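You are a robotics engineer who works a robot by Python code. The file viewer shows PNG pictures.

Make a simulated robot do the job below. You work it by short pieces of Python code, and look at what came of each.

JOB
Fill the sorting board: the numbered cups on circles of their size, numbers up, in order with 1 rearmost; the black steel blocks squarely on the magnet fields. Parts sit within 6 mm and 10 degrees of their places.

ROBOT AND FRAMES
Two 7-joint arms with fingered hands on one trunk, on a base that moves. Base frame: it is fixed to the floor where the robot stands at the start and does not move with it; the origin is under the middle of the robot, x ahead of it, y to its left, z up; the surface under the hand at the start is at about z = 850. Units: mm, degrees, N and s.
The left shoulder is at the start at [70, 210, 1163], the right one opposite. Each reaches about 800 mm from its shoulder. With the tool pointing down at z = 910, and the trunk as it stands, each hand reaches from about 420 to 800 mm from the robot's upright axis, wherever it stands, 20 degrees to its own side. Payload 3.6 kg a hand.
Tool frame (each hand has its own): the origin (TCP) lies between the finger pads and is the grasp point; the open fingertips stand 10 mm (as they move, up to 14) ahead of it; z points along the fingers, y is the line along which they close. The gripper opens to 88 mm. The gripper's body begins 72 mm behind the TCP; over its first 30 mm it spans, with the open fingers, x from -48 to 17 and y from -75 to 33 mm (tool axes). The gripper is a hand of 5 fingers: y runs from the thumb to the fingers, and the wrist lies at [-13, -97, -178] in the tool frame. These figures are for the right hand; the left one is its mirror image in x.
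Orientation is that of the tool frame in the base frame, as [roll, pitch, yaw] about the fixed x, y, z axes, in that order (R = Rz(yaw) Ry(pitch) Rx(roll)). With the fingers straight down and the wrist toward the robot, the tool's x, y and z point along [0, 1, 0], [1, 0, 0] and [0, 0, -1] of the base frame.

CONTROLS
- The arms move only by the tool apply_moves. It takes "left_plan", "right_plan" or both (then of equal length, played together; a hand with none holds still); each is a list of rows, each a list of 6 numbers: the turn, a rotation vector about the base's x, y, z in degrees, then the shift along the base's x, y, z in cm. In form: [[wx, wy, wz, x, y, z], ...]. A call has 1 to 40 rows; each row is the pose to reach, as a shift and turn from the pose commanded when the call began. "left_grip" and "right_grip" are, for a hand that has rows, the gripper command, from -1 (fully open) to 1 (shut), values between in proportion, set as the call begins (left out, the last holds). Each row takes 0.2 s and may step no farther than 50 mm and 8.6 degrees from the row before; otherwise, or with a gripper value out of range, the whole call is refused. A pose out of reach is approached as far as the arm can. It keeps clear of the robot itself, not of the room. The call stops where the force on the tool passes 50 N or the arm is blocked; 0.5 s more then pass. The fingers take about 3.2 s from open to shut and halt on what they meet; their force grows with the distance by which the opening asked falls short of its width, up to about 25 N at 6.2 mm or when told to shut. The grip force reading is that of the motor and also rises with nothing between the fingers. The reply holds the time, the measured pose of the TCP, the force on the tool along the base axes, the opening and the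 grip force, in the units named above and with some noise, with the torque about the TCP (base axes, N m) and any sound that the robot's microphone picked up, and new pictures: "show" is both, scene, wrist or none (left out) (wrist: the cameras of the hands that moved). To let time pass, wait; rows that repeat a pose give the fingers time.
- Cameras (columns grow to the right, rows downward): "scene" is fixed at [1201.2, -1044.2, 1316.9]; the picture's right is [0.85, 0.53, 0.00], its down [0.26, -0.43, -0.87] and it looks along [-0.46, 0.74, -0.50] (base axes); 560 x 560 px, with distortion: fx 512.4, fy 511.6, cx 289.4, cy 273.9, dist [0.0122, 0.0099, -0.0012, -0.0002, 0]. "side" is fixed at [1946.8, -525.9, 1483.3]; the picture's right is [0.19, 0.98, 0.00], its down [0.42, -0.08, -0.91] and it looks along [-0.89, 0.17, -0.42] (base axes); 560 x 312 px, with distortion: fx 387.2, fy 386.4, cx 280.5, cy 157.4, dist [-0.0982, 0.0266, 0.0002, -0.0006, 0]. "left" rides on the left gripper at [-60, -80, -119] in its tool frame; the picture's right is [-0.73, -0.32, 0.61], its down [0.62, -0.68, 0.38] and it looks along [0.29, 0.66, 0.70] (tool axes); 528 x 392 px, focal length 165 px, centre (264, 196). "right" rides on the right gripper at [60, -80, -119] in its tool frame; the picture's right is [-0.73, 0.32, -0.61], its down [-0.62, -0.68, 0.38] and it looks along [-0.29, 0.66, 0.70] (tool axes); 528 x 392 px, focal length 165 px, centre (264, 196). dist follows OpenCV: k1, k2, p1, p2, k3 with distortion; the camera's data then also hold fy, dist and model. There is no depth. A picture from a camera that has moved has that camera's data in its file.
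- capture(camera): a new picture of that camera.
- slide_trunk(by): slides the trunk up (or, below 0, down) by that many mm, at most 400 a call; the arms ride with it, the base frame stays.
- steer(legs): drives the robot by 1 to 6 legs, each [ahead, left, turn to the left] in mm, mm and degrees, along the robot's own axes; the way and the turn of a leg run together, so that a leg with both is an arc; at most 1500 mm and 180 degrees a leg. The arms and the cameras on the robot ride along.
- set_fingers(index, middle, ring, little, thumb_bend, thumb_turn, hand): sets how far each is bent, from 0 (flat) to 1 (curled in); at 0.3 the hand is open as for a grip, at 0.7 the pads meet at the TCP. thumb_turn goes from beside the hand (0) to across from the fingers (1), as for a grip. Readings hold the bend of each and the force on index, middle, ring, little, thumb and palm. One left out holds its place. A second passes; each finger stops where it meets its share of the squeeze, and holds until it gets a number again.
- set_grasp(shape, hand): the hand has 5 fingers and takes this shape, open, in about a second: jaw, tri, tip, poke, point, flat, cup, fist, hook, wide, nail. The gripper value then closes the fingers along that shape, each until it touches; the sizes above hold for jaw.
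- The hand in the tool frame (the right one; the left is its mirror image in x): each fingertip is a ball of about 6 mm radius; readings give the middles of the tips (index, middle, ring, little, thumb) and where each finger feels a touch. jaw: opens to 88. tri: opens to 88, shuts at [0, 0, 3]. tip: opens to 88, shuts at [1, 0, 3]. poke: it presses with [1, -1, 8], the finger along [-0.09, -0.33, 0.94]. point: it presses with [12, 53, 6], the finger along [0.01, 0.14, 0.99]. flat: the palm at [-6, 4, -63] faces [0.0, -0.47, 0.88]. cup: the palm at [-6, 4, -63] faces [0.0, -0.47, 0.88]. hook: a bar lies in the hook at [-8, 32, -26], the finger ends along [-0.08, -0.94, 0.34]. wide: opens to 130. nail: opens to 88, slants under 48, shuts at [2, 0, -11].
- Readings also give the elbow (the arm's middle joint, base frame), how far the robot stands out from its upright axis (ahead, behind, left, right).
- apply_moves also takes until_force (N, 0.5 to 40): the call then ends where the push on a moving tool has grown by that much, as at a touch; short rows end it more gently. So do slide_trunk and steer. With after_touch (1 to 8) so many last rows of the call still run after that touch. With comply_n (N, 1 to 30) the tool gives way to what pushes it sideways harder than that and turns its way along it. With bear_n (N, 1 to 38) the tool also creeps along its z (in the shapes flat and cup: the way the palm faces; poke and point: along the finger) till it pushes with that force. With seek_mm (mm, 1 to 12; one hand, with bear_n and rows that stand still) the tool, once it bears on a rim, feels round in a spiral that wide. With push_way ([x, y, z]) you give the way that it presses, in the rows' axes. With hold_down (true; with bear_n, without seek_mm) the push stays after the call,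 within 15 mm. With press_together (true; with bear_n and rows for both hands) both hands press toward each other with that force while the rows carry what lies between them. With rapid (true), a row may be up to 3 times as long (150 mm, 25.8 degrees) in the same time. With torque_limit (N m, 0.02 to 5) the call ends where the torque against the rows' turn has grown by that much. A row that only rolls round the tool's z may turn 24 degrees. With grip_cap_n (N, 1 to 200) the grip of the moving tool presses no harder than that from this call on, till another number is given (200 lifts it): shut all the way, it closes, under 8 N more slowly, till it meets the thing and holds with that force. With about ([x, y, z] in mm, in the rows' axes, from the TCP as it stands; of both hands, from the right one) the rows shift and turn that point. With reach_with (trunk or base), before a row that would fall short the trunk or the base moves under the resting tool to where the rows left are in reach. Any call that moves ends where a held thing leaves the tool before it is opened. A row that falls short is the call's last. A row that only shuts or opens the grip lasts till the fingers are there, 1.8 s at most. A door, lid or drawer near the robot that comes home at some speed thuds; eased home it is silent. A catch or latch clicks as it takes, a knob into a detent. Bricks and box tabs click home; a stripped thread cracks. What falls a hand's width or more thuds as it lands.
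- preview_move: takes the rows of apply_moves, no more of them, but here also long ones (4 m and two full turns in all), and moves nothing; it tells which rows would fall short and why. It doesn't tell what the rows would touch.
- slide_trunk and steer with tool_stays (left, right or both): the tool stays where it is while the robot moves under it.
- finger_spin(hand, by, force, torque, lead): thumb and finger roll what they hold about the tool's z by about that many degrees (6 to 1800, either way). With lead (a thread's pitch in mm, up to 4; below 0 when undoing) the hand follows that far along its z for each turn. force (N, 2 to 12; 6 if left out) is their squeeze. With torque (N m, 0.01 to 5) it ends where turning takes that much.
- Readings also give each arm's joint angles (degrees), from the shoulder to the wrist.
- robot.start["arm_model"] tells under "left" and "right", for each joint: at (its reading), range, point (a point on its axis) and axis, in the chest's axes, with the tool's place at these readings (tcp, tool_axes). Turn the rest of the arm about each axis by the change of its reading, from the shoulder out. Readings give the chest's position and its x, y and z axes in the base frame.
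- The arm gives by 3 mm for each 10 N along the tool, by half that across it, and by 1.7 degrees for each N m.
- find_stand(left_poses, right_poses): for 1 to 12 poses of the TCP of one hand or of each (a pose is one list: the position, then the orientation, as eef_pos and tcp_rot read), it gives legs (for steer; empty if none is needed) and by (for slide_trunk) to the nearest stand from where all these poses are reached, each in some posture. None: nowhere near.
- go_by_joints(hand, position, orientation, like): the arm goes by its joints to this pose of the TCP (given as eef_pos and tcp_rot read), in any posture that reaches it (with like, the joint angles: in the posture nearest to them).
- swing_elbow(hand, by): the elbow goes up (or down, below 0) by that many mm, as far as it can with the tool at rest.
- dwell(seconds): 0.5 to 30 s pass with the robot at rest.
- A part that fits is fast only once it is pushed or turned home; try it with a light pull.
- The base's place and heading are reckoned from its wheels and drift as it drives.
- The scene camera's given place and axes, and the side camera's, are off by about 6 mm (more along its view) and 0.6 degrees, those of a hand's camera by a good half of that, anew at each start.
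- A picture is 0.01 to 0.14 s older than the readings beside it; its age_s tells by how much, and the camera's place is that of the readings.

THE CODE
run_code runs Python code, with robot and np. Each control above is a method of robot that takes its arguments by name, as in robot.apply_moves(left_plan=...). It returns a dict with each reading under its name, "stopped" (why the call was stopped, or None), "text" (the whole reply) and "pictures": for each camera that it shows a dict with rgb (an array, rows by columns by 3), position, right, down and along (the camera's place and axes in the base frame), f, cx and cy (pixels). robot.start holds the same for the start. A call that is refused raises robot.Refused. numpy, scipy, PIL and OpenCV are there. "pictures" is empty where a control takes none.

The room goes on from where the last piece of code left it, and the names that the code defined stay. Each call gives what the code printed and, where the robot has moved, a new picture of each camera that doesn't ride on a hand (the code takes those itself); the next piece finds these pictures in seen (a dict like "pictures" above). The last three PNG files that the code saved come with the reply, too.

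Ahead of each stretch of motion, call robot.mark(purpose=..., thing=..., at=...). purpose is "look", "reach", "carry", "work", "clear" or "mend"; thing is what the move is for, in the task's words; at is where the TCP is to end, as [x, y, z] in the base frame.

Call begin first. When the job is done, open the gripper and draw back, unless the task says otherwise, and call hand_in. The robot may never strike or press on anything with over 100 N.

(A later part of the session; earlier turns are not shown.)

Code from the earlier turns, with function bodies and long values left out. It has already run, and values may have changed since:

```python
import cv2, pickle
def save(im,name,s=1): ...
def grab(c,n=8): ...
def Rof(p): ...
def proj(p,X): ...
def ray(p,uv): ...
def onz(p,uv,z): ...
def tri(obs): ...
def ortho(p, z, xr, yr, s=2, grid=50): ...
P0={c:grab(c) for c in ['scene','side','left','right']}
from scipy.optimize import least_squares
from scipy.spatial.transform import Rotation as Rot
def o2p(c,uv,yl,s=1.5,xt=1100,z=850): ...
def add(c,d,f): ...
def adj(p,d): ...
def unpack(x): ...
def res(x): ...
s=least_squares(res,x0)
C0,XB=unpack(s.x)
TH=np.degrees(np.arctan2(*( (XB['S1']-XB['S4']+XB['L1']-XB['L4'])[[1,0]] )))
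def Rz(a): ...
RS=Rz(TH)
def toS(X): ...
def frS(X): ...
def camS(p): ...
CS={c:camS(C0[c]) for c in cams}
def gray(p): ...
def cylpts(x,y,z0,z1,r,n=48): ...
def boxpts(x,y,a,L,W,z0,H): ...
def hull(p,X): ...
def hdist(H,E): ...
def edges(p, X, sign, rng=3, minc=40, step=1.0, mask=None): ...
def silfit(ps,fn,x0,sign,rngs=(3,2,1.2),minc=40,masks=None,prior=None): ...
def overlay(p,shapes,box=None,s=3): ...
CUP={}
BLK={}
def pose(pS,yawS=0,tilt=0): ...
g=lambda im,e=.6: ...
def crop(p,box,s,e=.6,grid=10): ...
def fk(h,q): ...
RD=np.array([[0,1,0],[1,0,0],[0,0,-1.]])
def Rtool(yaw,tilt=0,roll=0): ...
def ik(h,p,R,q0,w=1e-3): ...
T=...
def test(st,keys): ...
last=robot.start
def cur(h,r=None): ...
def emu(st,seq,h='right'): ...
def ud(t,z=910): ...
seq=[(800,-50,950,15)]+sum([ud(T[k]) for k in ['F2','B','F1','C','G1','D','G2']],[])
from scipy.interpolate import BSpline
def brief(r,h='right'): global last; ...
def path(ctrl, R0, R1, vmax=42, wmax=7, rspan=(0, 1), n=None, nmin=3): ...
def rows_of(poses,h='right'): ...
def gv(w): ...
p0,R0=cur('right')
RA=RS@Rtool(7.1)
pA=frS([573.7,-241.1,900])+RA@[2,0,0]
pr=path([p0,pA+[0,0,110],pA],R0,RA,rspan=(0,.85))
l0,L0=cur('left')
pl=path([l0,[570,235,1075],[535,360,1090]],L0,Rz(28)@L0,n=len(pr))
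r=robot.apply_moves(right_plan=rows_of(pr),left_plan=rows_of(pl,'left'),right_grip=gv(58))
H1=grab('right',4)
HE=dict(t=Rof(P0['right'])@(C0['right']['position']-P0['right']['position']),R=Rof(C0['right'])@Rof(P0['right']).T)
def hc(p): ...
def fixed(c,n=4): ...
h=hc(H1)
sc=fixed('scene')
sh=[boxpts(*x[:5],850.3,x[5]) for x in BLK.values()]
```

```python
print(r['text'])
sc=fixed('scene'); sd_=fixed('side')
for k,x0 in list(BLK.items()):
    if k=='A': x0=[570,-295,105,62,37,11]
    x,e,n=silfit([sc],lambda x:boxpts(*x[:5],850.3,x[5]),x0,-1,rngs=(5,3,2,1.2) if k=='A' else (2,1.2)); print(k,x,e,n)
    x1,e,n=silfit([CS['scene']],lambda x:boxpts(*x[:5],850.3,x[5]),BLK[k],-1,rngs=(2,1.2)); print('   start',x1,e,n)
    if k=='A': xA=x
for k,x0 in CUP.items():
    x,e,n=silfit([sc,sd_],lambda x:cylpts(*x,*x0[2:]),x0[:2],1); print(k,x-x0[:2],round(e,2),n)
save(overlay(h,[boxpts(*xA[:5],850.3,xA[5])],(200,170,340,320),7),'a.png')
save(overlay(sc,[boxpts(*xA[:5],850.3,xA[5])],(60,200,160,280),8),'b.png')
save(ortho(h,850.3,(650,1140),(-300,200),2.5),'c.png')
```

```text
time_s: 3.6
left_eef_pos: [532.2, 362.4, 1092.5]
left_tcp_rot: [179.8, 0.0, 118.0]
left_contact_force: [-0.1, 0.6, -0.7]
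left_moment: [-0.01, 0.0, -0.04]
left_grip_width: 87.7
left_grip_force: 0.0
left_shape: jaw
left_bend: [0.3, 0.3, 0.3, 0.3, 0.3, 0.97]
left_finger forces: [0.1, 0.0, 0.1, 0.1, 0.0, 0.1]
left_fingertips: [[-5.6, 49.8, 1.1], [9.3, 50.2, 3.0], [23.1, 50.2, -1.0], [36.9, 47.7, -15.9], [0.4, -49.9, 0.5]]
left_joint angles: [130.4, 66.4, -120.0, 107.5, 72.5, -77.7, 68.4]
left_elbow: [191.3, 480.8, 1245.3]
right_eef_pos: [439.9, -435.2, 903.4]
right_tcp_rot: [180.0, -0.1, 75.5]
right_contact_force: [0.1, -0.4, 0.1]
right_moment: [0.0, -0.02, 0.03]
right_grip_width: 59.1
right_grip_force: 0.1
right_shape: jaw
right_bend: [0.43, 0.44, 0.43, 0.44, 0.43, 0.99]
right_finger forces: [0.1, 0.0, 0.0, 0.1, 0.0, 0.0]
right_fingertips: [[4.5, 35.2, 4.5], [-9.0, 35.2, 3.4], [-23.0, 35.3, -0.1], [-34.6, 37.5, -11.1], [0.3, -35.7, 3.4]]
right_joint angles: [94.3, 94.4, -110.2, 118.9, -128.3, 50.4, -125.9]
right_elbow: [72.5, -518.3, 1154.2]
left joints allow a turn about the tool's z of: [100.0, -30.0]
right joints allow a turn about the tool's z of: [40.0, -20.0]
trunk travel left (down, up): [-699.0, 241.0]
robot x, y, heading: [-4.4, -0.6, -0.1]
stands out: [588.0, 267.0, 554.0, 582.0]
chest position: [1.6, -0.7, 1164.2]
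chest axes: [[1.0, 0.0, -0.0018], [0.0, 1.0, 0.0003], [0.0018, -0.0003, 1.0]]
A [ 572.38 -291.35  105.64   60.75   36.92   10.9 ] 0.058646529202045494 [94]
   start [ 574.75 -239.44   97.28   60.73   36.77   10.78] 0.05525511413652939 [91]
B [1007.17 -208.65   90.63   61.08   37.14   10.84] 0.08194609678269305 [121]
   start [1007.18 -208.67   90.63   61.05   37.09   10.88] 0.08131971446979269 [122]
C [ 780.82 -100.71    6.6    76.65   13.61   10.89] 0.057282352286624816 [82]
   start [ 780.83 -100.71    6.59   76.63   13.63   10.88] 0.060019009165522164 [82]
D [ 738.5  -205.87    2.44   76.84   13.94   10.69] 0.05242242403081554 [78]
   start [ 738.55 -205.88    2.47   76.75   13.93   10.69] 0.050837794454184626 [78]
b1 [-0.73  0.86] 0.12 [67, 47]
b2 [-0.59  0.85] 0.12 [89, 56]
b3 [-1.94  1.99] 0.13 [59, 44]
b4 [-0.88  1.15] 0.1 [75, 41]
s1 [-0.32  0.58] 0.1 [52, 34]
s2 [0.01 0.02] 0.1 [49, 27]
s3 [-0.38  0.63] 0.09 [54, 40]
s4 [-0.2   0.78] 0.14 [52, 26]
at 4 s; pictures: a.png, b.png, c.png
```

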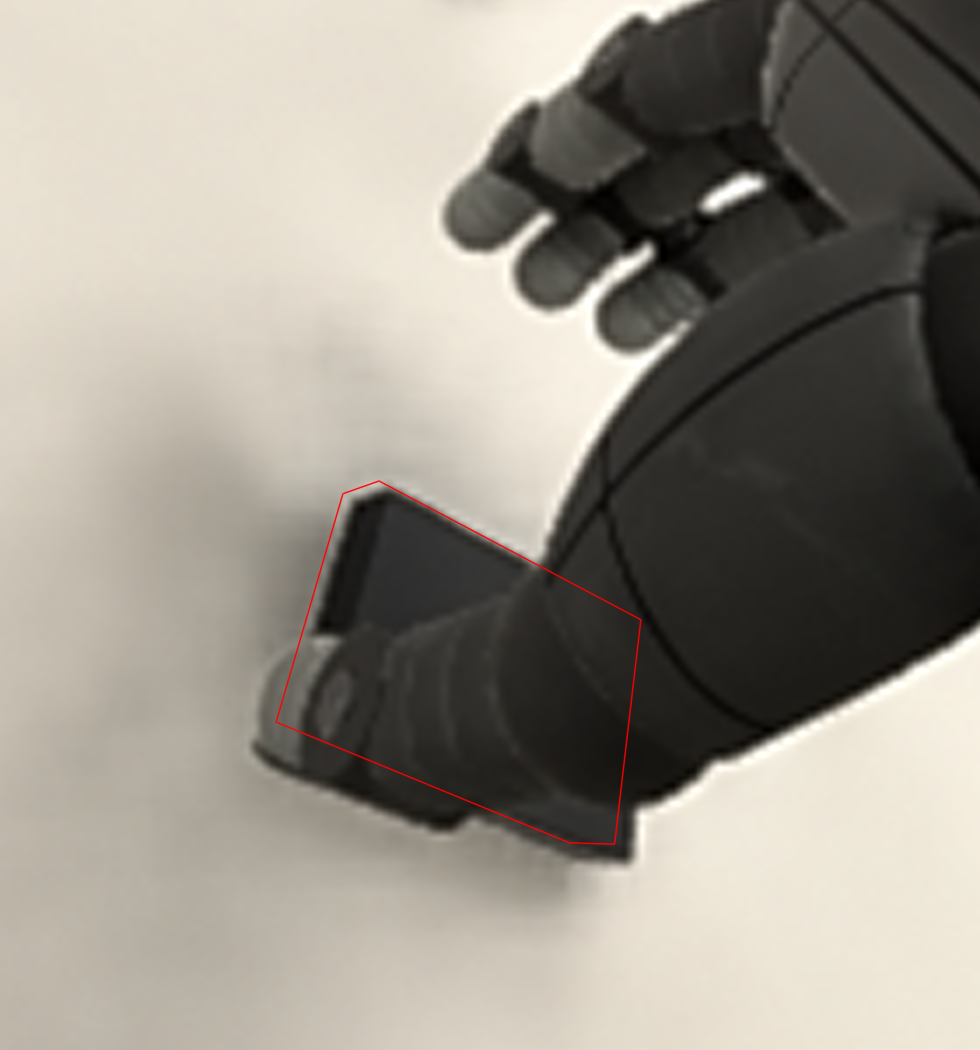

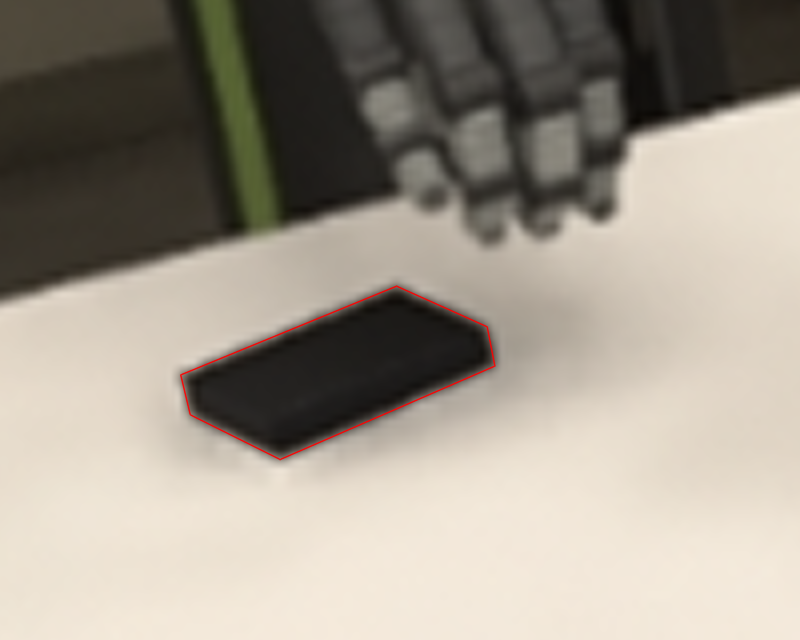

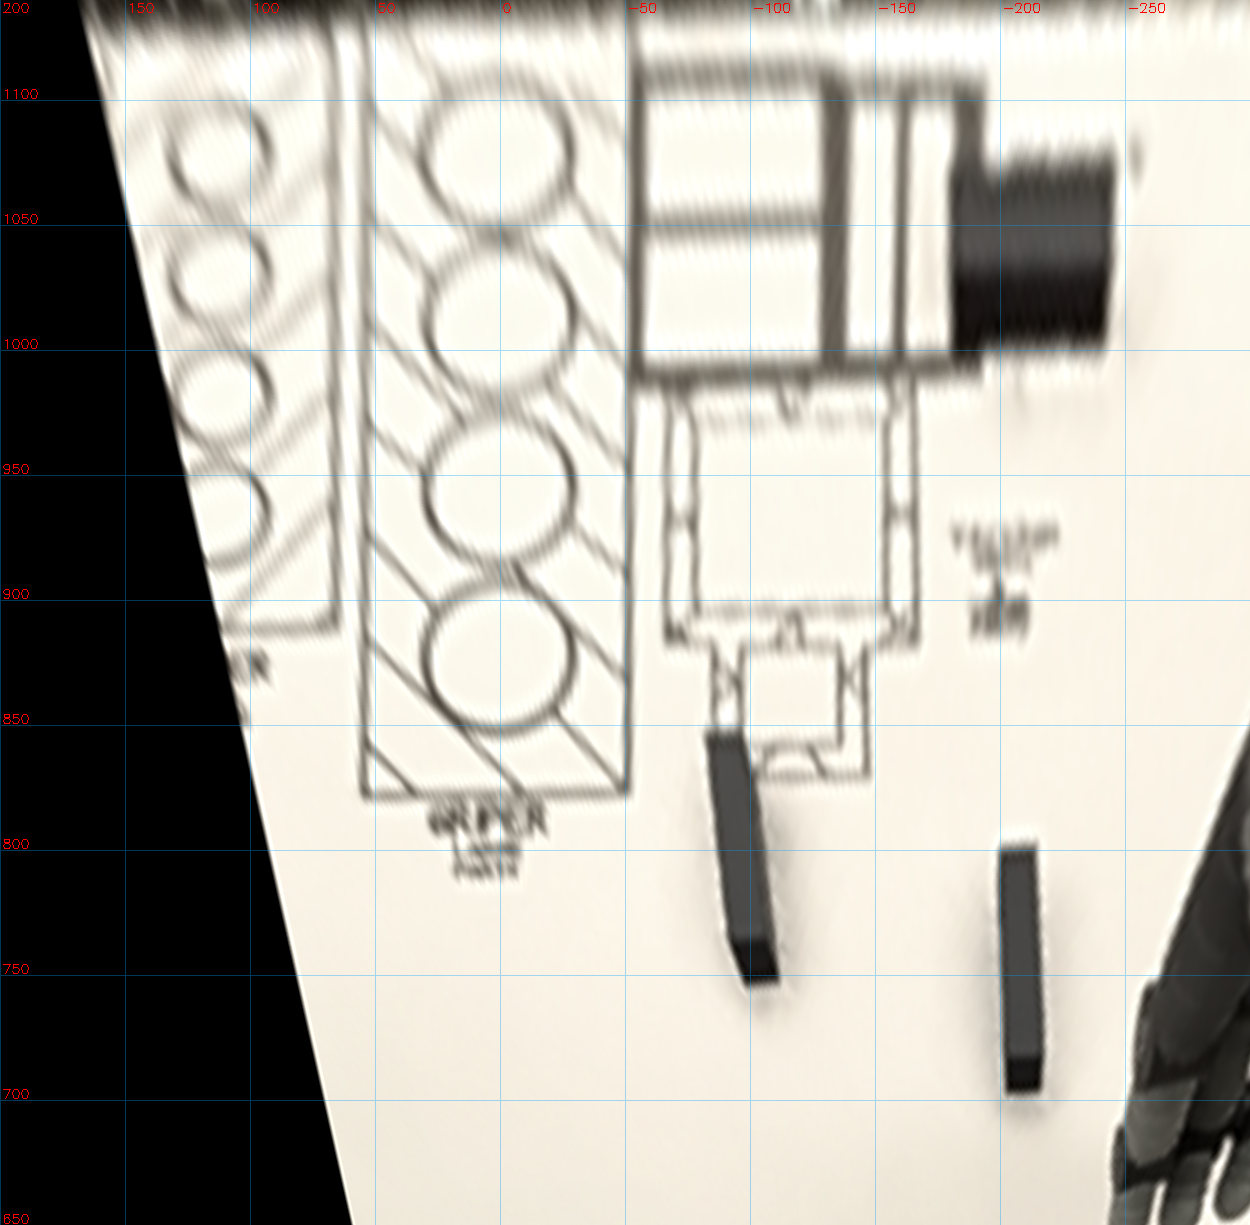

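```python
p0,R0=cur('right')
tips=np.array(last['right_fingertips']); print(proj(h,toS(p0+tips@R0.T))); print((proj(sc,toS(p0+tips@R0.T))-[60,200]+.5)*8)
BLK['A']=np.array([571.4,-293.2,105.6,61,37,11])
RA=RS@Rtool(15.6); pA=frS([571.4,-293.2,865])+RA@[2.5,0,0]
robot.mark(purpose='reach',thing='black steel block (large, near)',at=[float(pA[0]),float(pA[1]),862.])
pr=path([p0,pA+[0,0,36],pA+[0,0,25],pA],R0,RA,vmax=20,rspan=(0,.7))
r=robot.apply_moves(right_plan=rows_of(pr)); brief(r); print('target',toS(pA))
H2=grab('right',4); H2['tcp']=cur('right'); h=hc(H2); sc=fixed('scene')
p0,R0=cur('right'); tips=np.array(last['right_fingertips'])
def ball(c,r=6):
    a=np.random.RandomState(0).randn(400,3); return c+r*a/np.linalg.norm(a,axis=1,keepdims=True)
def tipballs():
    p0,R0=cur('right'); return [ball(toS(p0+R0@t)) for t in np.array(last['right_fingertips'])]
x=BLK['A']
save(overlay(h,[boxpts(*x[:5],850.3,x[5])]+tipballs(),(170,150,340,320),6),'a.png')
save(overlay(sc,[boxpts(*x[:5],850.3,x[5])]+tipballs(),(60,200,160,280),8),'b.png')
```

```text
[[266.88 198.23]
 [276.67 205.71]
 [288.03 212.45]
 [303.41 214.21]
 [242.79 265.47]]
[[597.91 192.12]
 [546.08 204.73]
 [489.8  209.14]
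 [440.28 184.13]
 [439.59 106.94]]
t 5.5 stop None S [ 570.65 -291.08  862.8 ] rpy [-0.2   0.   15.43] F [-1.0, -0.2, -0.2] w 59.1 gf 0.0 ff [0.1, 0.1, 0.0, 0.0, 0.0, 0.0]
   q [89.1, 97.9, -112.1, 110.0, -119.4, 35.0, -146.2] elb [54.1, -515.4, 1153.6] chest 1164.2 tips [[4.5, 35.2, 4.5], [-9.0, 35.2, 3.4], [-23.0, 35.3, -0.1], [-34.6, 37.5, -11.1], [0.3, -35.7, 3.4]]
    {"right joints allow a turn about the tool's z of": [60.0, -10.0]}
target [ 570.73 -290.79  865.  ]
at 5 s; pictures: scene, side, a.png, b.png
```

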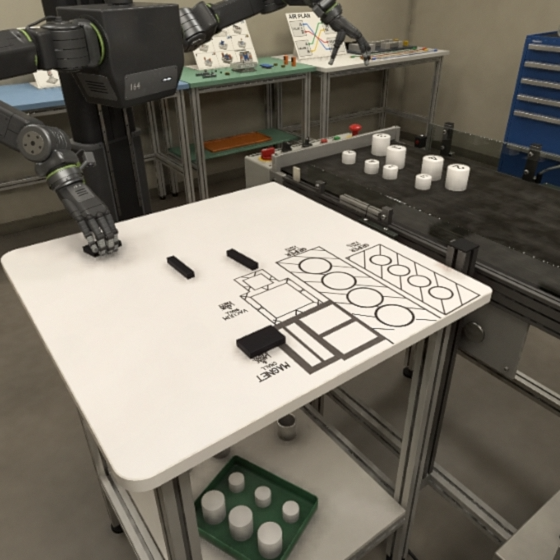

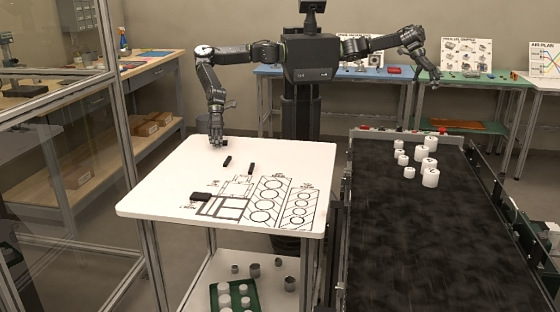

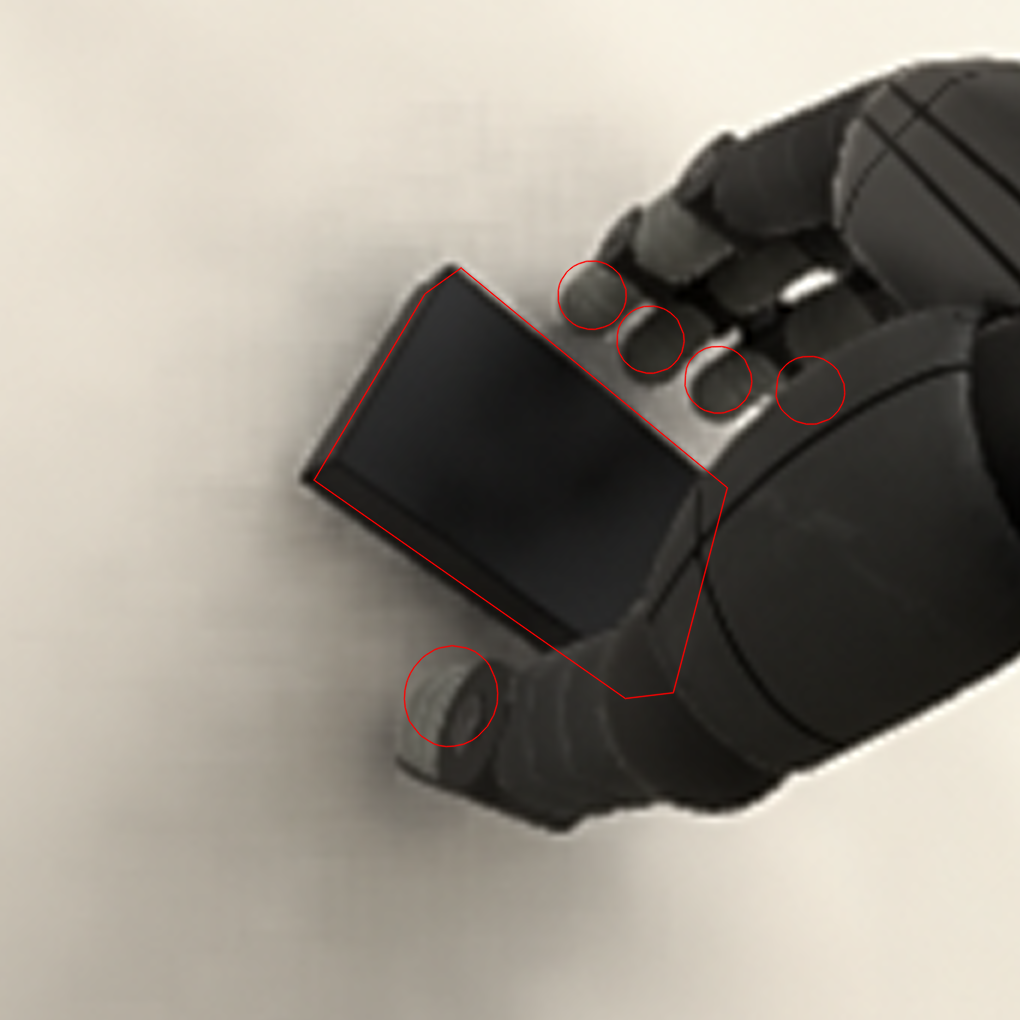

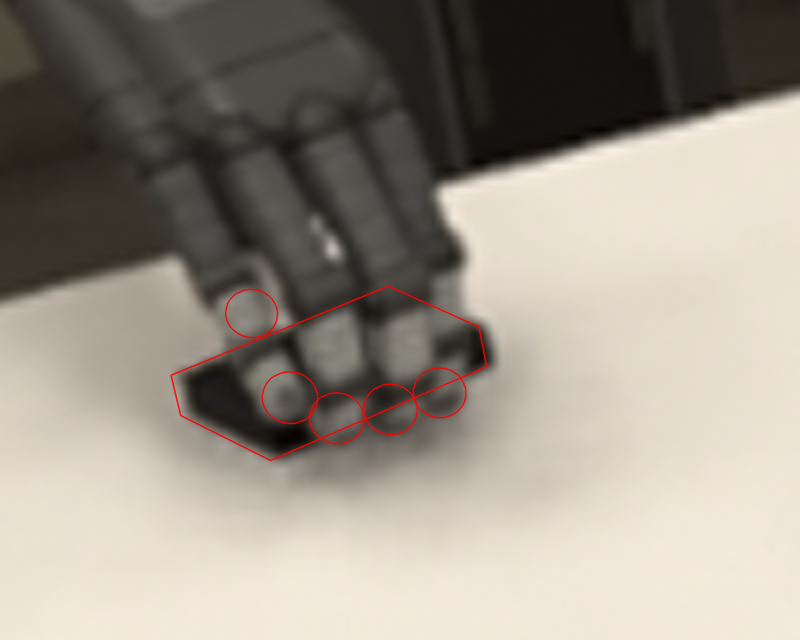

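```python
CMD=list(cur('right'))
def go(poses,**kw):
    global CMD
    p0,R0=CMD
    rows=[[float(x) for x in np.r_[np.degrees(Rot.from_matrix(R@R0.T).as_rotvec()),(p-p0)/10]] for p,R in poses]
    r=robot.apply_moves(right_plan=rows,**kw); brief(r)
    p,R=cur('right'); err=toS(p-poses[-1][0]); print('   err',err,np.degrees(Rot.from_matrix(R@poses[-1][1].T).as_rotvec()))
    CMD=[poses[-1][0].copy(),poses[-1][1].copy()] if (r['stopped'] is None and np.linalg.norm(err)<6) else [p,R]
    return r
def prev(poses):
    p0,R0=CMD
    rows=[[float(x) for x in np.r_[np.degrees(Rot.from_matrix(R@R0.T).as_rotvec()),(p-p0)/10]] for p,R in poses]
    t=robot.preview_move(right_plan=rows)['text'].split('\nright fingertips')[0]; print('preview',len(rows),t); return t.startswith('every')
r=go([(CMD[0]+[0,0,-1.0],CMD[1])]*1+[(CMD[0]+[0,0,-1.0],CMD[1])]*5,right_grip=gv(30),grip_cap_n=20)
H3=grab('right',3); H3['tcp']=cur('right'); h=hc(H3)
save(overlay(h,[boxpts(*x[:5],850.3,x[5])]+tipballs(),(170,150,340,320),6),'a.png')
```

```text
t 7.2 stop None S [ 572.36 -289.97  862.4 ] rpy [-0.1   0.   15.43] F [0.7, 0.3, -0.7] w 32.1 gf 7.6 ff [4.3, 3.1, 1.6, 0.0, 8.3, 0.1]
   q [89.1, 97.7, -112.2, 109.8, -119.5, 34.8, -146.1] elb [53.5, -517.8, 1151.6] chest 1164.2 tips [[5.4, 22.9, 2.1], [-8.9, 22.7, 3.5], [-23.4, 21.6, 0.0], [-35.1, 19.1, -9.5], [1.2, -22.8, 1.5]]
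    {'left_mean force': [-0.15, 0.1, -0.18], 'right_mean force': [0.13, 0.05, 0.26], 'right_touch': [[5.4, 20.2, 2.8], [-8.8, 19.9, 2.0], [-22.3, 18.6, -0.2], None, [1.0, -19.0, 1.6]], "right joints allow a turn about the tool's z of": [80.0, -10.0]}
   err [1.71 1.11 0.6 ] [ 0.1  -0.01  0.  ]
at 7 s; pictures: scene, side, a.png
```

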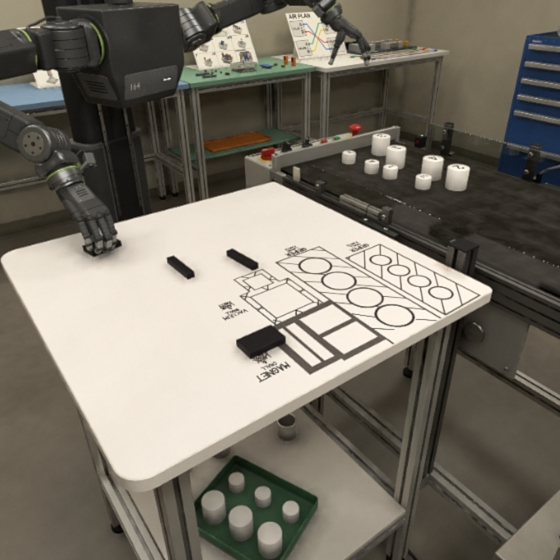

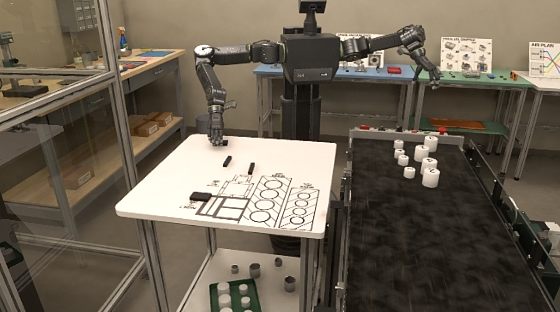

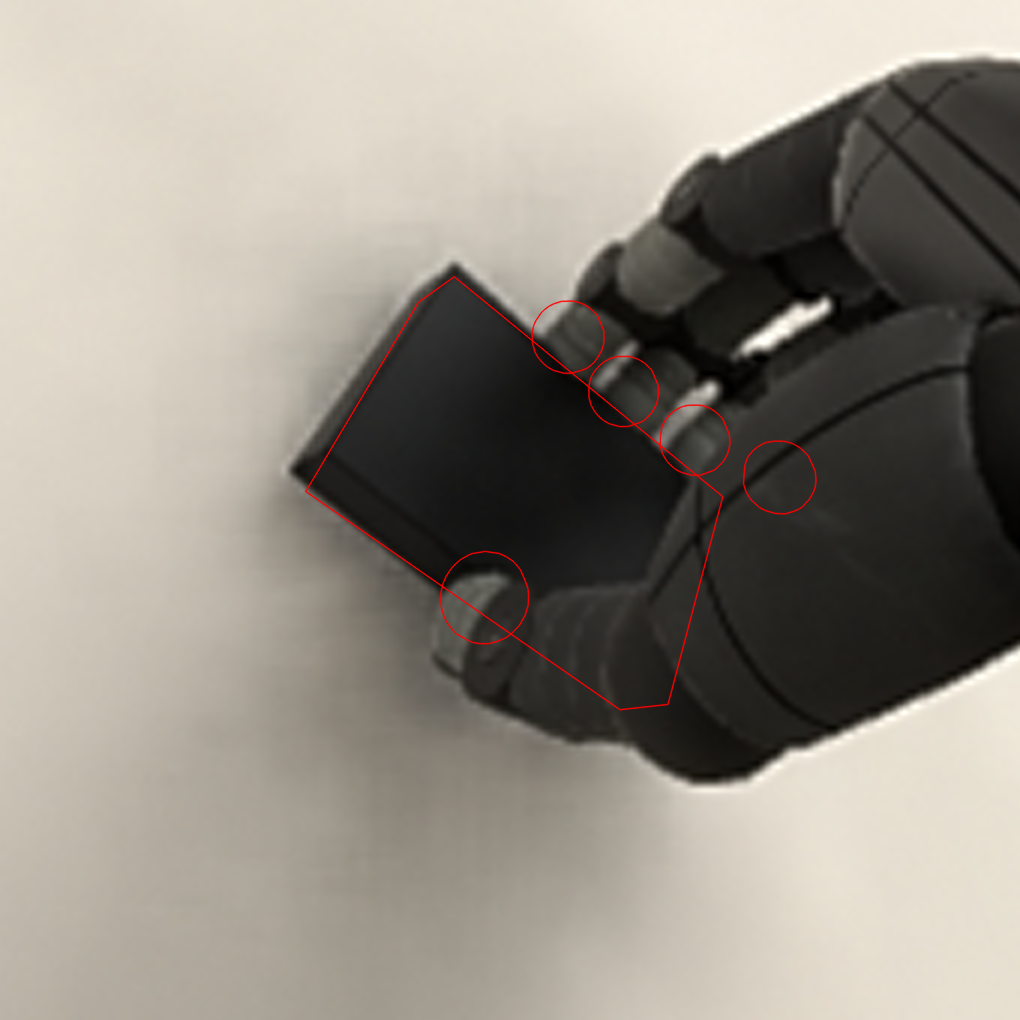

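```python
robot.mark(purpose='carry',thing='black steel block (large) to the near magnet field',at=[float(v) for v in frS([1015,-93,862])])
p0,R0=CMD
r=go(path([p0,p0+[0,0,25],p0+[8,-8,50]],R0,Rz(-16)@R0,vmax=14,rspan=(.25,1)))
H4=grab('right',3); H4['tcp']=cur('right'); h=hc(H4)
save(np.hstack([crop(H3,(190,170,320,290),5),crop(H4,(190,170,320,290),5)]),'a.png')
```

```text
t 9.1 stop None S [ 582.04 -293.96  911.3 ] rpy [-0.2   0.   -0.67] F [0.1, 0.9, -1.7] w 32.1 gf 9.1 ff [3.7, 2.7, 1.4, 0.1, 7.6, 0.1]
   q [97.0, 98.3, -110.1, 114.3, -125.5, 52.0, -128.1] elb [55.6, -515.7, 1152.8] chest 1164.6 tips [[5.4, 22.9, 2.1], [-8.9, 22.7, 3.5], [-23.4, 21.6, 0.0], [-35.1, 19.1, -9.5], [-0.3, -23.0, 3.8]]
    {'right_touch': [[5.3, 18.5, 2.7], [-8.8, 18.2, 2.8], [-22.4, 17.9, 1.1], None, [0.1, -19.3, 2.6]], "right joints allow a turn about the tool's z of": [40.0, -20.0]}
   err [ 0.98  1.58 -0.5 ] [ 0.  -0.  -0.1]
at 9 s; pictures: scene, side, a.png
```

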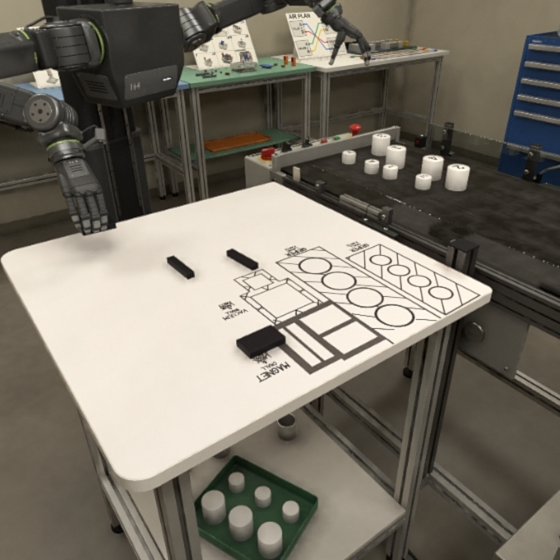

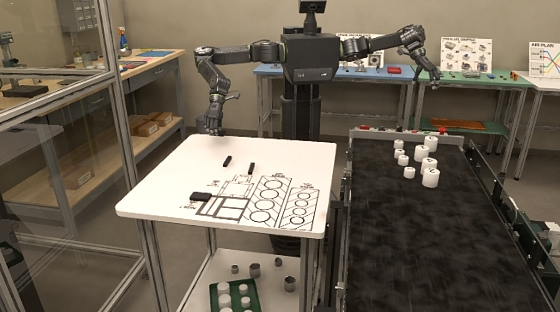

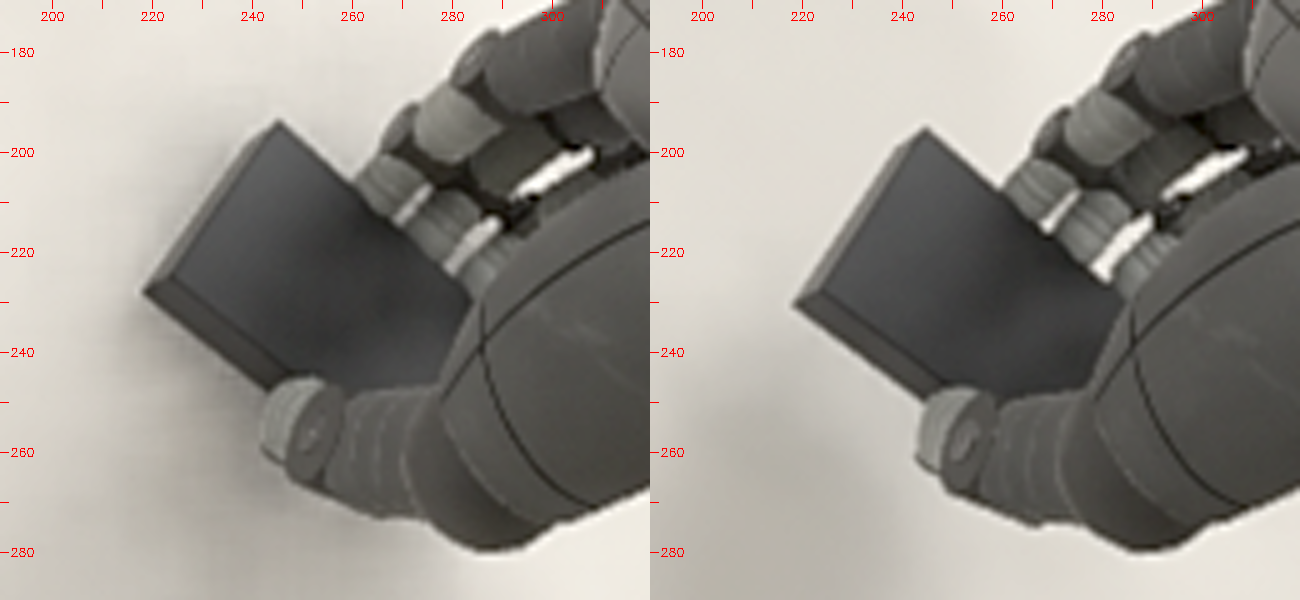

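```python
def leg_to(u,v,hS):
    bx,by,bh=last['robot x, y, heading']; d=Rz(-bh)@(frS([u,v,0])-[bx,by,0]); th=hS+TH-bh
    k=np.sinc(np.radians(th)/2/np.pi); t=Rz(-th/2)@d/k; return [float(t[0]),float(t[1]),float(th)]
lg=leg_to(200,10,47); print(lg)
r=robot.steer(legs=[lg]); brief(r); b=r['robot x, y, heading']; print(b,toS([b[0],b[1],0]),b[2]-TH, r['chest position'])
CMD=list(cur('right'))
H5=grab('right',3); H5['tcp']=cur('right'); h=hc(H5); sc=fixed('scene')
save(ortho(h,850.3,(700,1140),(-250,250),2.5),'a.png')
save(overlay(sc,tipballs(),(200,120,420,340),5),'b.png')
```

```text
[176.59077405541532, -105.8613922094324, 25.271286947647717]
t 11.5 stop None S [857.81  -8.88 911.3 ] rpy [-0.2   0.   24.33] F [0.4, -0.3, -1.1] w 32.3 gf 10.4 ff [4.6, 2.9, 1.4, 0.0, 9.0, 0.0]
   q [97.0, 98.4, -110.1, 114.4, -125.5, 52.0, -128.2] elb [462.3, -512.4, 1151.6] chest 1163.6 tips [[4.5, 22.7, 5.1], [-8.9, 22.7, 3.5], [-22.3, 21.9, 1.1], [-35.1, 19.1, -9.5], [0.6, -22.1, 2.3]]
    {'right_touch': [[5.1, 18.3, 3.7], [-8.8, 18.3, 2.8], [-22.8, 17.8, 0.5], None, [-0.2, -19.0, 2.0]]}
[193.8, -63.8, 24.9] [203.63  12.84   0.  ] 46.72871305235228 [198.5, -64.8, 1163.6]
at 11 s; pictures: scene, side, a.png, b.png
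```

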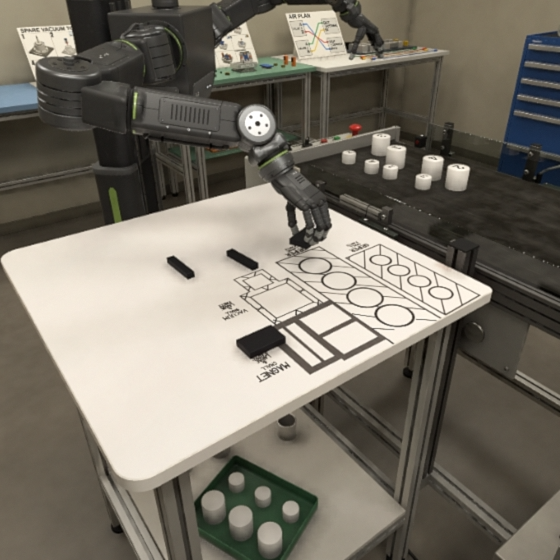

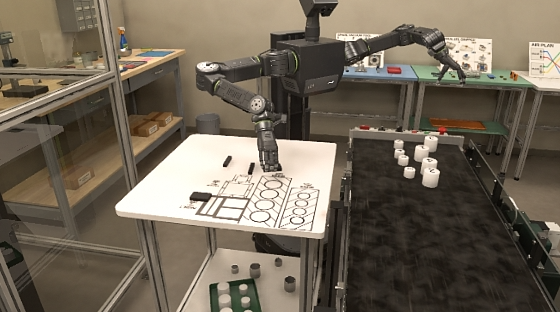

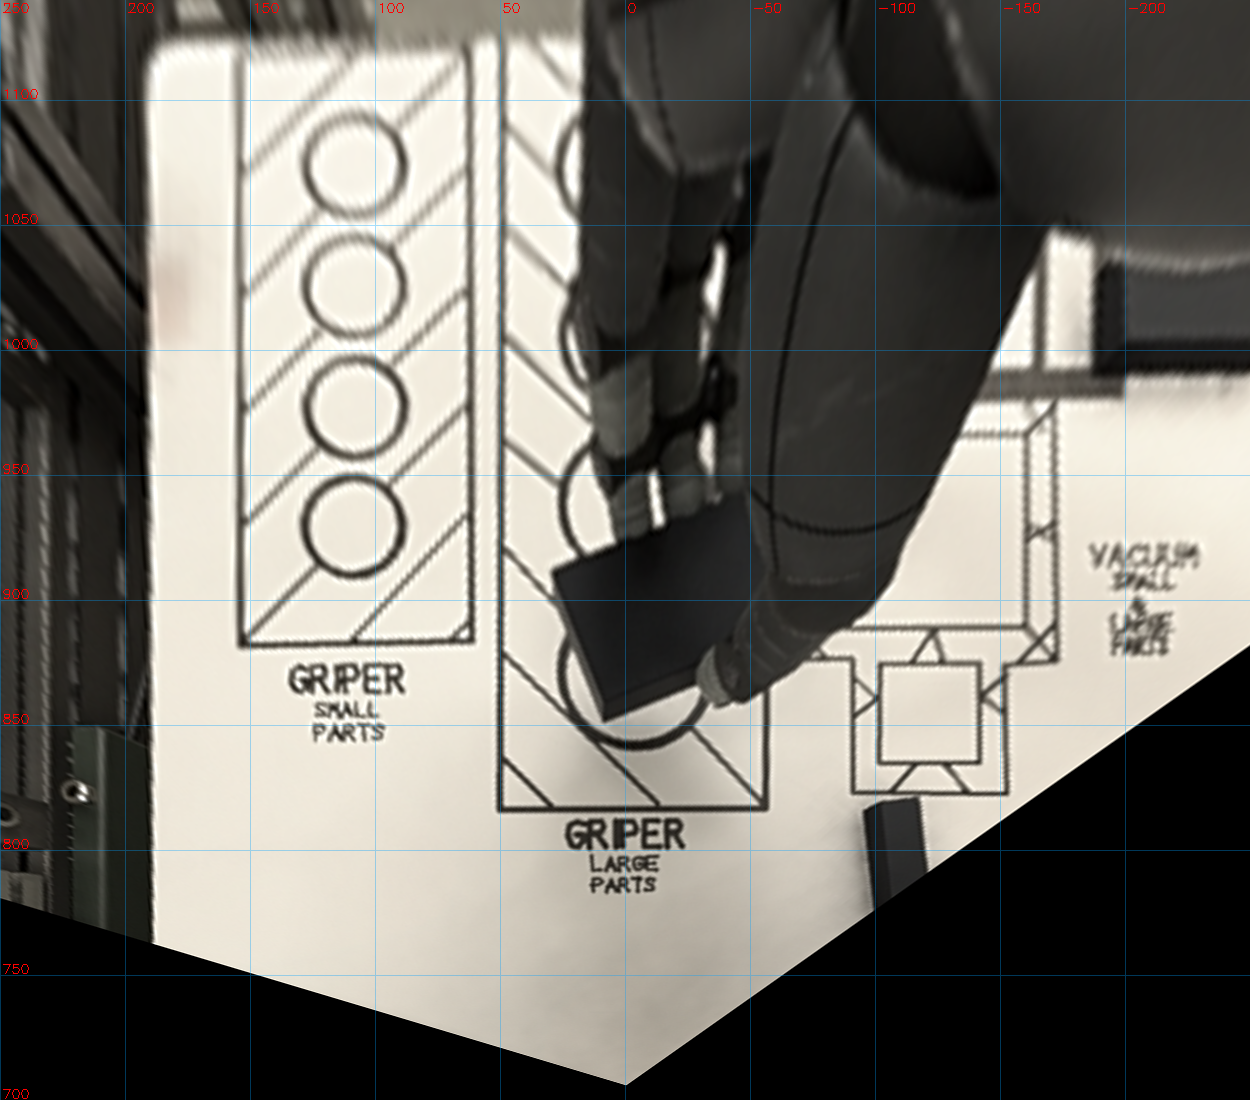

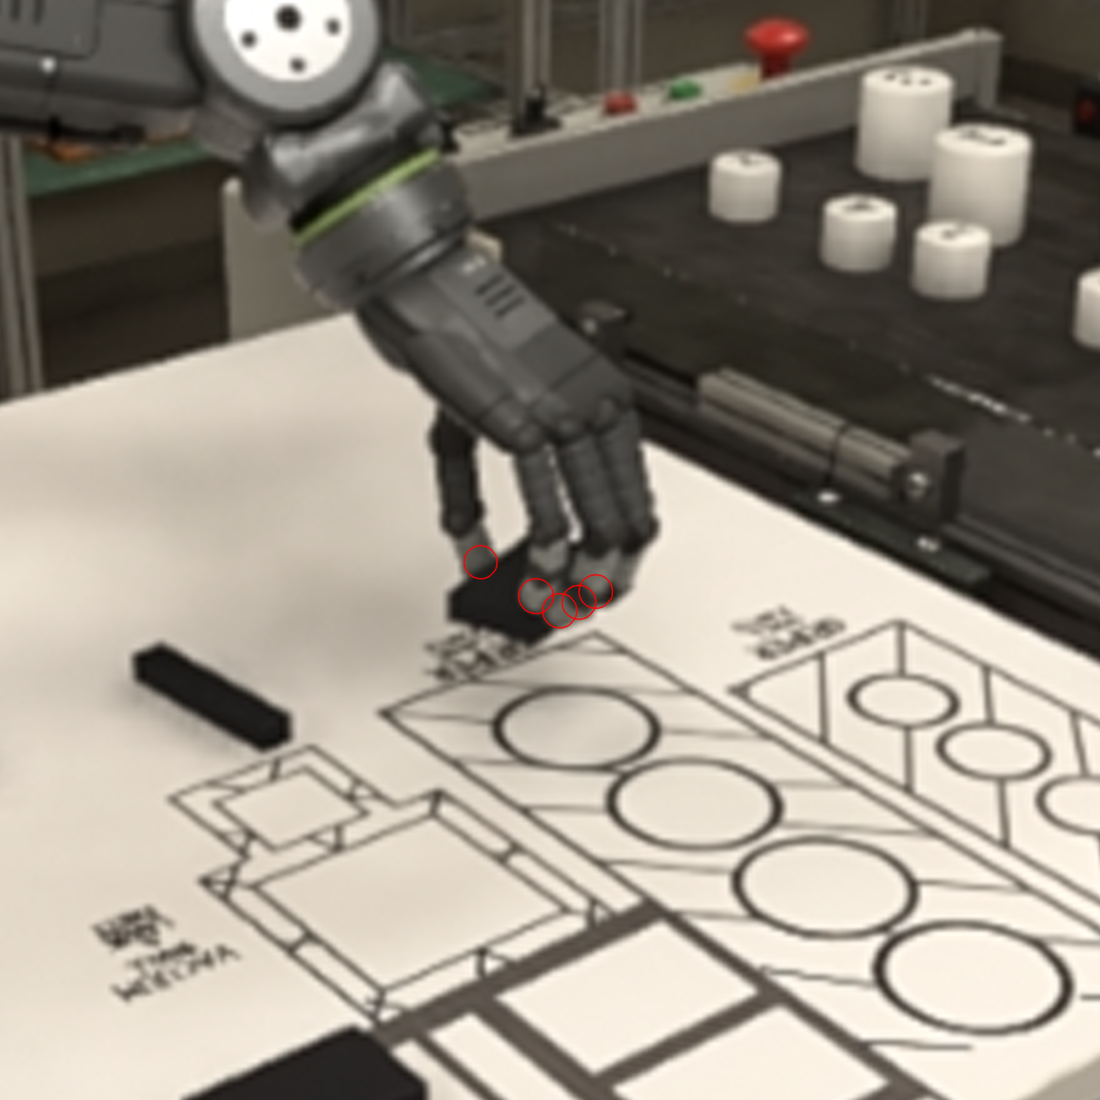

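```python
ZT=850.3; BX=(780,1135); BY=(-270,175); SS=2
def dark(im,sig):
    g_=im.astype(np.float32).mean(2); bg=cv2.GaussianBlur(cv2.morphologyEx(g_,cv2.MORPH_CLOSE,np.ones((41,41),np.uint8)),(0,0),4)
    return cv2.GaussianBlur(1-g_/np.maximum(bg,60),(0,0),sig),bg
REF,REFbg=dark(ortho(CS['scene'],ZT,BX,BY,SS,0),1.0)
ev=cv2.cornerMinEigenVal(REF,31,3)
def px2S(c,r): return np.array([BX[1]-r/SS,BY[1]-c/SS,ZT])
FEAT=[]
for r_ in range(44,REF.shape[0]-44,14):
    for c_ in range(44,REF.shape[1]-44,14):
        X=px2S(c_,r_)
        if 962<X[0]<1040 and -255<X[1]<-158: continue
        if X[0]<834 and -118<X[1]<-66: continue
        if ev[r_,c_]>0.12*np.percentile(ev,90): FEAT.append((c_,r_))
def mv(p,d):
    q=dict(p); R=Rof(p)@Rot.from_rotvec(np.radians(d[3:6])).as_matrix().T
    q['position']=p['position']+d[:3]; q['right'],q['down'],q['along']=R; return q
def register(h,d0=np.zeros(6),verbose=True):
    d=np.array(d0,float)
    for it,sr in enumerate((18,8,6)):
        q=mv(h,d); D,bg=dark(ortho(q,ZT,BX,BY,SS,0),2.0); Xs=[];U=[]; w=22
        for c_,r_ in FEAT:
            if bg[r_-w:r_+w,c_-w:c_+w].min()<105: continue
            m=cv2.matchTemplate(D[r_-w-sr:r_+w+sr+1,c_-w-sr:c_+w+sr+1],REF[r_-w:r_+w+1,c_-w:c_+w+1],cv2.TM_CCOEFF_NORMED)
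            i,j=np.unravel_index(m.argmax(),m.shape)
            if m[i,j]<.8 or min(i,j)==0 or max(i,j)==2*sr: continue
            di=.5*(m[i-1,j]-m[i+1,j])/(m[i-1,j]-2*m[i,j]+m[i+1,j]); dj=.5*(m[i,j-1]-m[i,j+1])/(m[i,j-1]-2*m[i,j]+m[i,j+1])
            Xs.append(px2S(c_,r_)); U.append(proj(q,px2S(c_+j-sr+dj,r_+i-sr+di)))
        if len(Xs)<8: print('register failed',len(Xs)); return q,d
        Xs=np.array(Xs);U=np.array(U)
        s=least_squares(lambda d:np.r_[(proj(mv(h,d),Xs)-U).ravel(),(d[3:]-d0[3:])*1.5],d,loss='cauchy',f_scale=1.0 if it==0 else .35); d=s.x
    if verbose: print('reg n',len(Xs),'d',d,'res',round(np.median(abs(s.fun)),2))
    return mv(h,d),d
print(len(FEAT))
h5,d5=register(h)
h1,d1=register(hc(H1)); h0,d0_=register(CS['right'])
save(cv2.addWeighted(ortho(h5,ZT,BX,BY,3,0),.5,ortho(CS['scene'],ZT,BX,BY,3,0),.5,0),'a.png')
# fields and circles from the scene picture
def quadpts(x): return np.c_[np.array(x).reshape(4,2),np.full(4,ZT)]
for k,(c,L,W) in dict(F1=((1071.5,-93.5),49,69),F2=((1015,-93),49,70),G1=((1041.7,-148),98,18),G2=((1041.7,-171),98,18)).items():
    x0=np.array([[c[0]+a*L/2,c[1]+b*W/2] for a,b in((1,1),(1,-1),(-1,-1),(-1,1))]).ravel()
    m=np.zeros((560,560),np.uint8); xb=BLK['B']; cv2.fillPoly(m,[np.round(hull(CS['scene'],boxpts(*xb[:5],ZT,xb[5]))).astype(np.int32)],1); m=cv2.dilate(m,np.ones((5,5)))
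    x,e,n=silfit([CS['scene']],quadpts,x0,1,rngs=(2,1.2),masks=[m],prior=[3]*8); q=x.reshape(4,2); print(k,q.mean(0),q.ravel(),round(e,2))
```

```text
1121
reg n 637 d [ 4.47  2.57 -3.03  0.11  0.05  0.13] res 0.14
reg n 807 d [ 2.15  0.25 -2.59  0.17  0.04  0.06] res 0.07
reg n 563 d [ 1.87  0.57 -1.36 -0.05  0.01  0.03] res 0.09
F1 [1071.66  -93.38] [1095.49  -59.53 1095.9  -127.22 1048.24 -127.83 1047.04  -58.97] 0.05
F2 [1014.5   -92.77] [1038.11  -58.88 1039.52 -127.35  990.73 -126.91  989.64  -57.95] 0.06
G1 [1041.98 -147.89] [1091.02 -139.97 1090.04 -157.89  993.42 -155.61  993.44 -138.08] 0.05
G2 [1041.42 -170.51] [1090.   -162.79 1089.65 -179.86  992.76 -178.34  993.26 -161.04] 0.04
at 11 s; pictures: a.png
```

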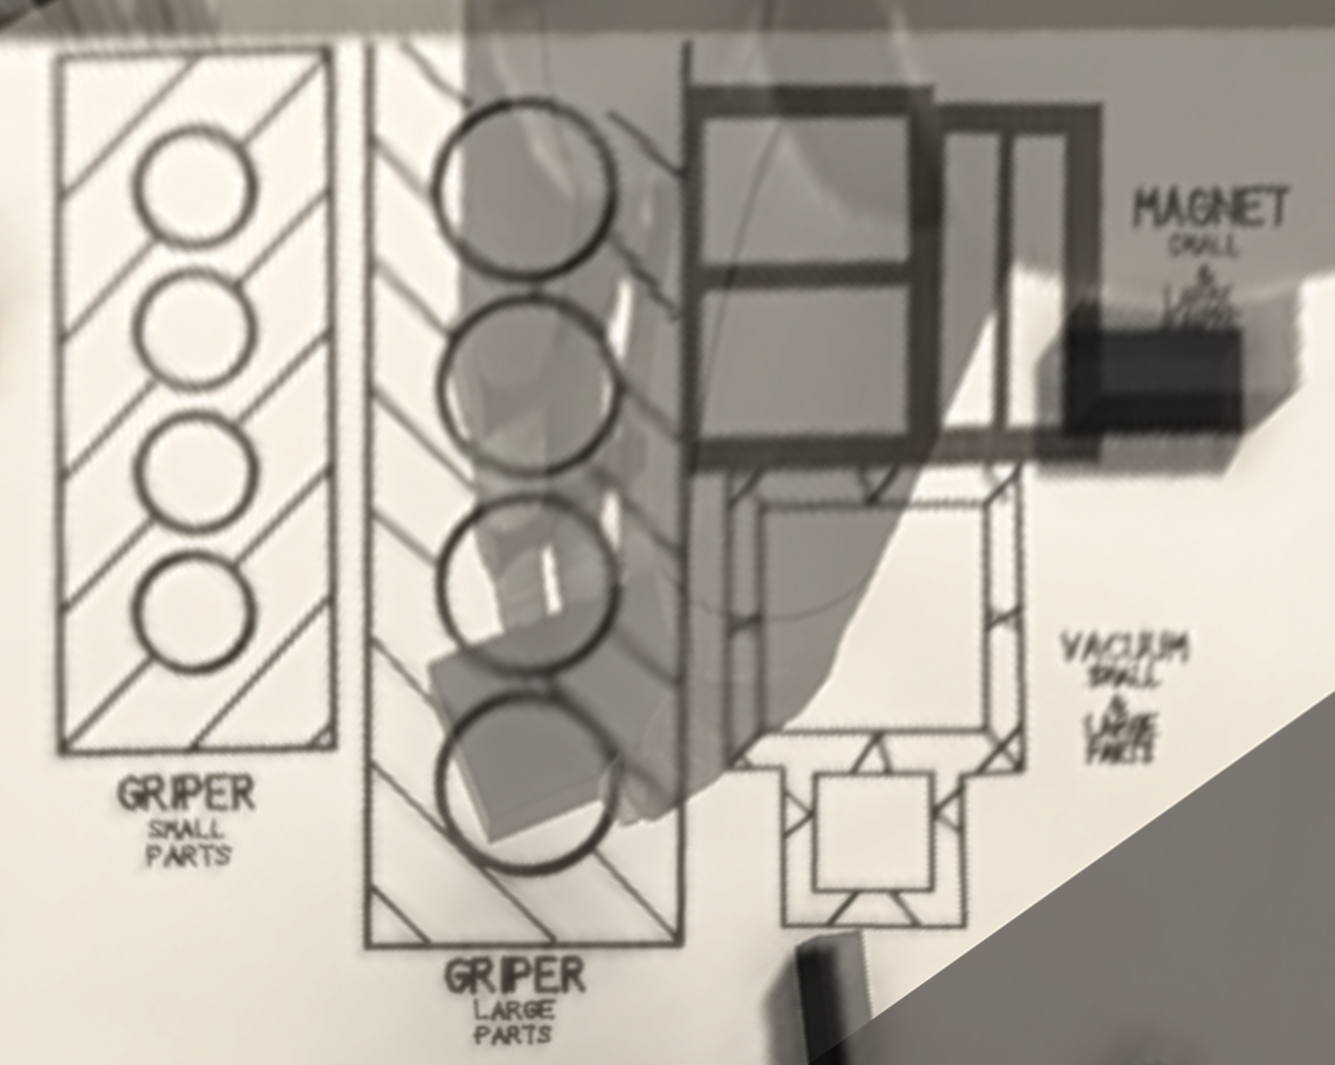

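```python
FLD=dict(F1=(1071.7,-93.4,90.5),F2=(1014.5,-92.8,90.5),G1=(1042,-147.9,-1.2),G2=(1041.6,-170.5,-1))
DIM=dict(A=(62,38,12),B=(62,38,12),C=(77,14,12),D=(77,14,12))
def bx_(k,x): L,W,H=DIM[k]; return boxpts(x[0],x[1],x[2],L,W,x[3],H)
x,e,n=silfit([h5],lambda x:bx_('A',[*x,898.5]),[862,-6,113],-1,rngs=(4,3,2,1.2),minc=50); print(x,e,n)
x2,e,n=silfit([h5,sc],lambda x:bx_('A',x),[*x,898.5],-1,rngs=(2,1.2),minc=50); print(x2,e,n)
def retarget(obj,tgt):
    # obj,tgt: (u,v,yaw,zbottom) in the board map -> commanded TCP pose
    p,R=cur('right'); Q=Rz(tgt[2]-obj[2]); o=frS([obj[0],obj[1],obj[3]]); t=frS([tgt[0],tgt[1],tgt[3]]); off=frS(OFF)
    return t+Q@(p+off-o)-off, Q@R
OFF=np.array([3.,3.,0])
pT,RT=retarget([*x,898.5],[*FLD['F2'],ZT+7]); print(toS(pT))
pr=path([CMD[0],np.r_[pT[:2]*.8+CMD[0][:2]*.2,915],pT+[0,0,35],pT],CMD[1],RT,vmax=30,rspan=(0,.8))
if prev(pr) and e<.4:
    robot.mark(purpose='carry',thing='black steel block (large) to the near magnet field',at=[float(v) for v in pT-[0,0,7]])
    r=go(pr)
    def look(d0=None):
        global H,h,sc,DREG
        H=grab('right',3); H['tcp']=cur('right'); h,DREG=register(hc(H),DREG if d0 is None else d0); sc=fixed('scene',3)
    DREG=d5; look()
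    zb=898.5+cur('right')[0][2]-911.3
    x,e,n=silfit([h],lambda x:bx_('A',[*x,zb]),FLD['F2'],-1,rngs=(3,2,1.2),minc=30); print(x,zb,e,n)
    save(overlay(h,[bx_('A',[*x,zb])],(170,140,350,320),6),'a.png')
    save(overlay(sc,[bx_('A',[*x,zb])],(250,260,400,390),6),'b.png')
```

```text
[858.88  -8.3  111.99] 0.0769287060608832 [77]
[858.91  -8.23 112.18 898.56] 0.11196938669138001 [78, 52]
[1014.18  -94.25  870.1 ]
preview 10 every row is in reach
t 14.5 stop None S [1013.85  -94.28  868.7 ] rpy [-0.2  -0.2   3.13] F [0.2, 0.1, -1.8] w 32.6 gf 10.5 ff [5.1, 3.3, 1.6, 0.0, 9.9, 0.0]
   q [87.1, 82.7, -109.6, 70.6, -111.6, 39.1, -131.9] elb [533.9, -473.5, 1151.7] chest 1163.5 tips [[4.1, 23.1, 3.4], [-9.9, 22.8, 3.2], [-22.3, 21.9, 1.1], [-35.1, 19.1, -9.5], [0.6, -22.1, 2.3]]
    {'right_touch': [[4.9, 19.8, 2.6], [-9.2, 19.1, 2.7], [-23.2, 17.7, 0.1], None, [0.5, -18.6, 1.6]], "right joints allow a turn about the tool's z of": [80.0, -10.0]}
   err [-0.33 -0.02 -1.4 ] [-0.06 -0.19  0.29]
reg n 391 d [ 5.37  0.39 -2.73  0.27  0.12  0.31] res 0.17
[1015.57  -93.72   89.78] 855.9000000000001 0.20826261964056236 [126]
at 14 s; pictures: scene, side, a.png, b.png
```

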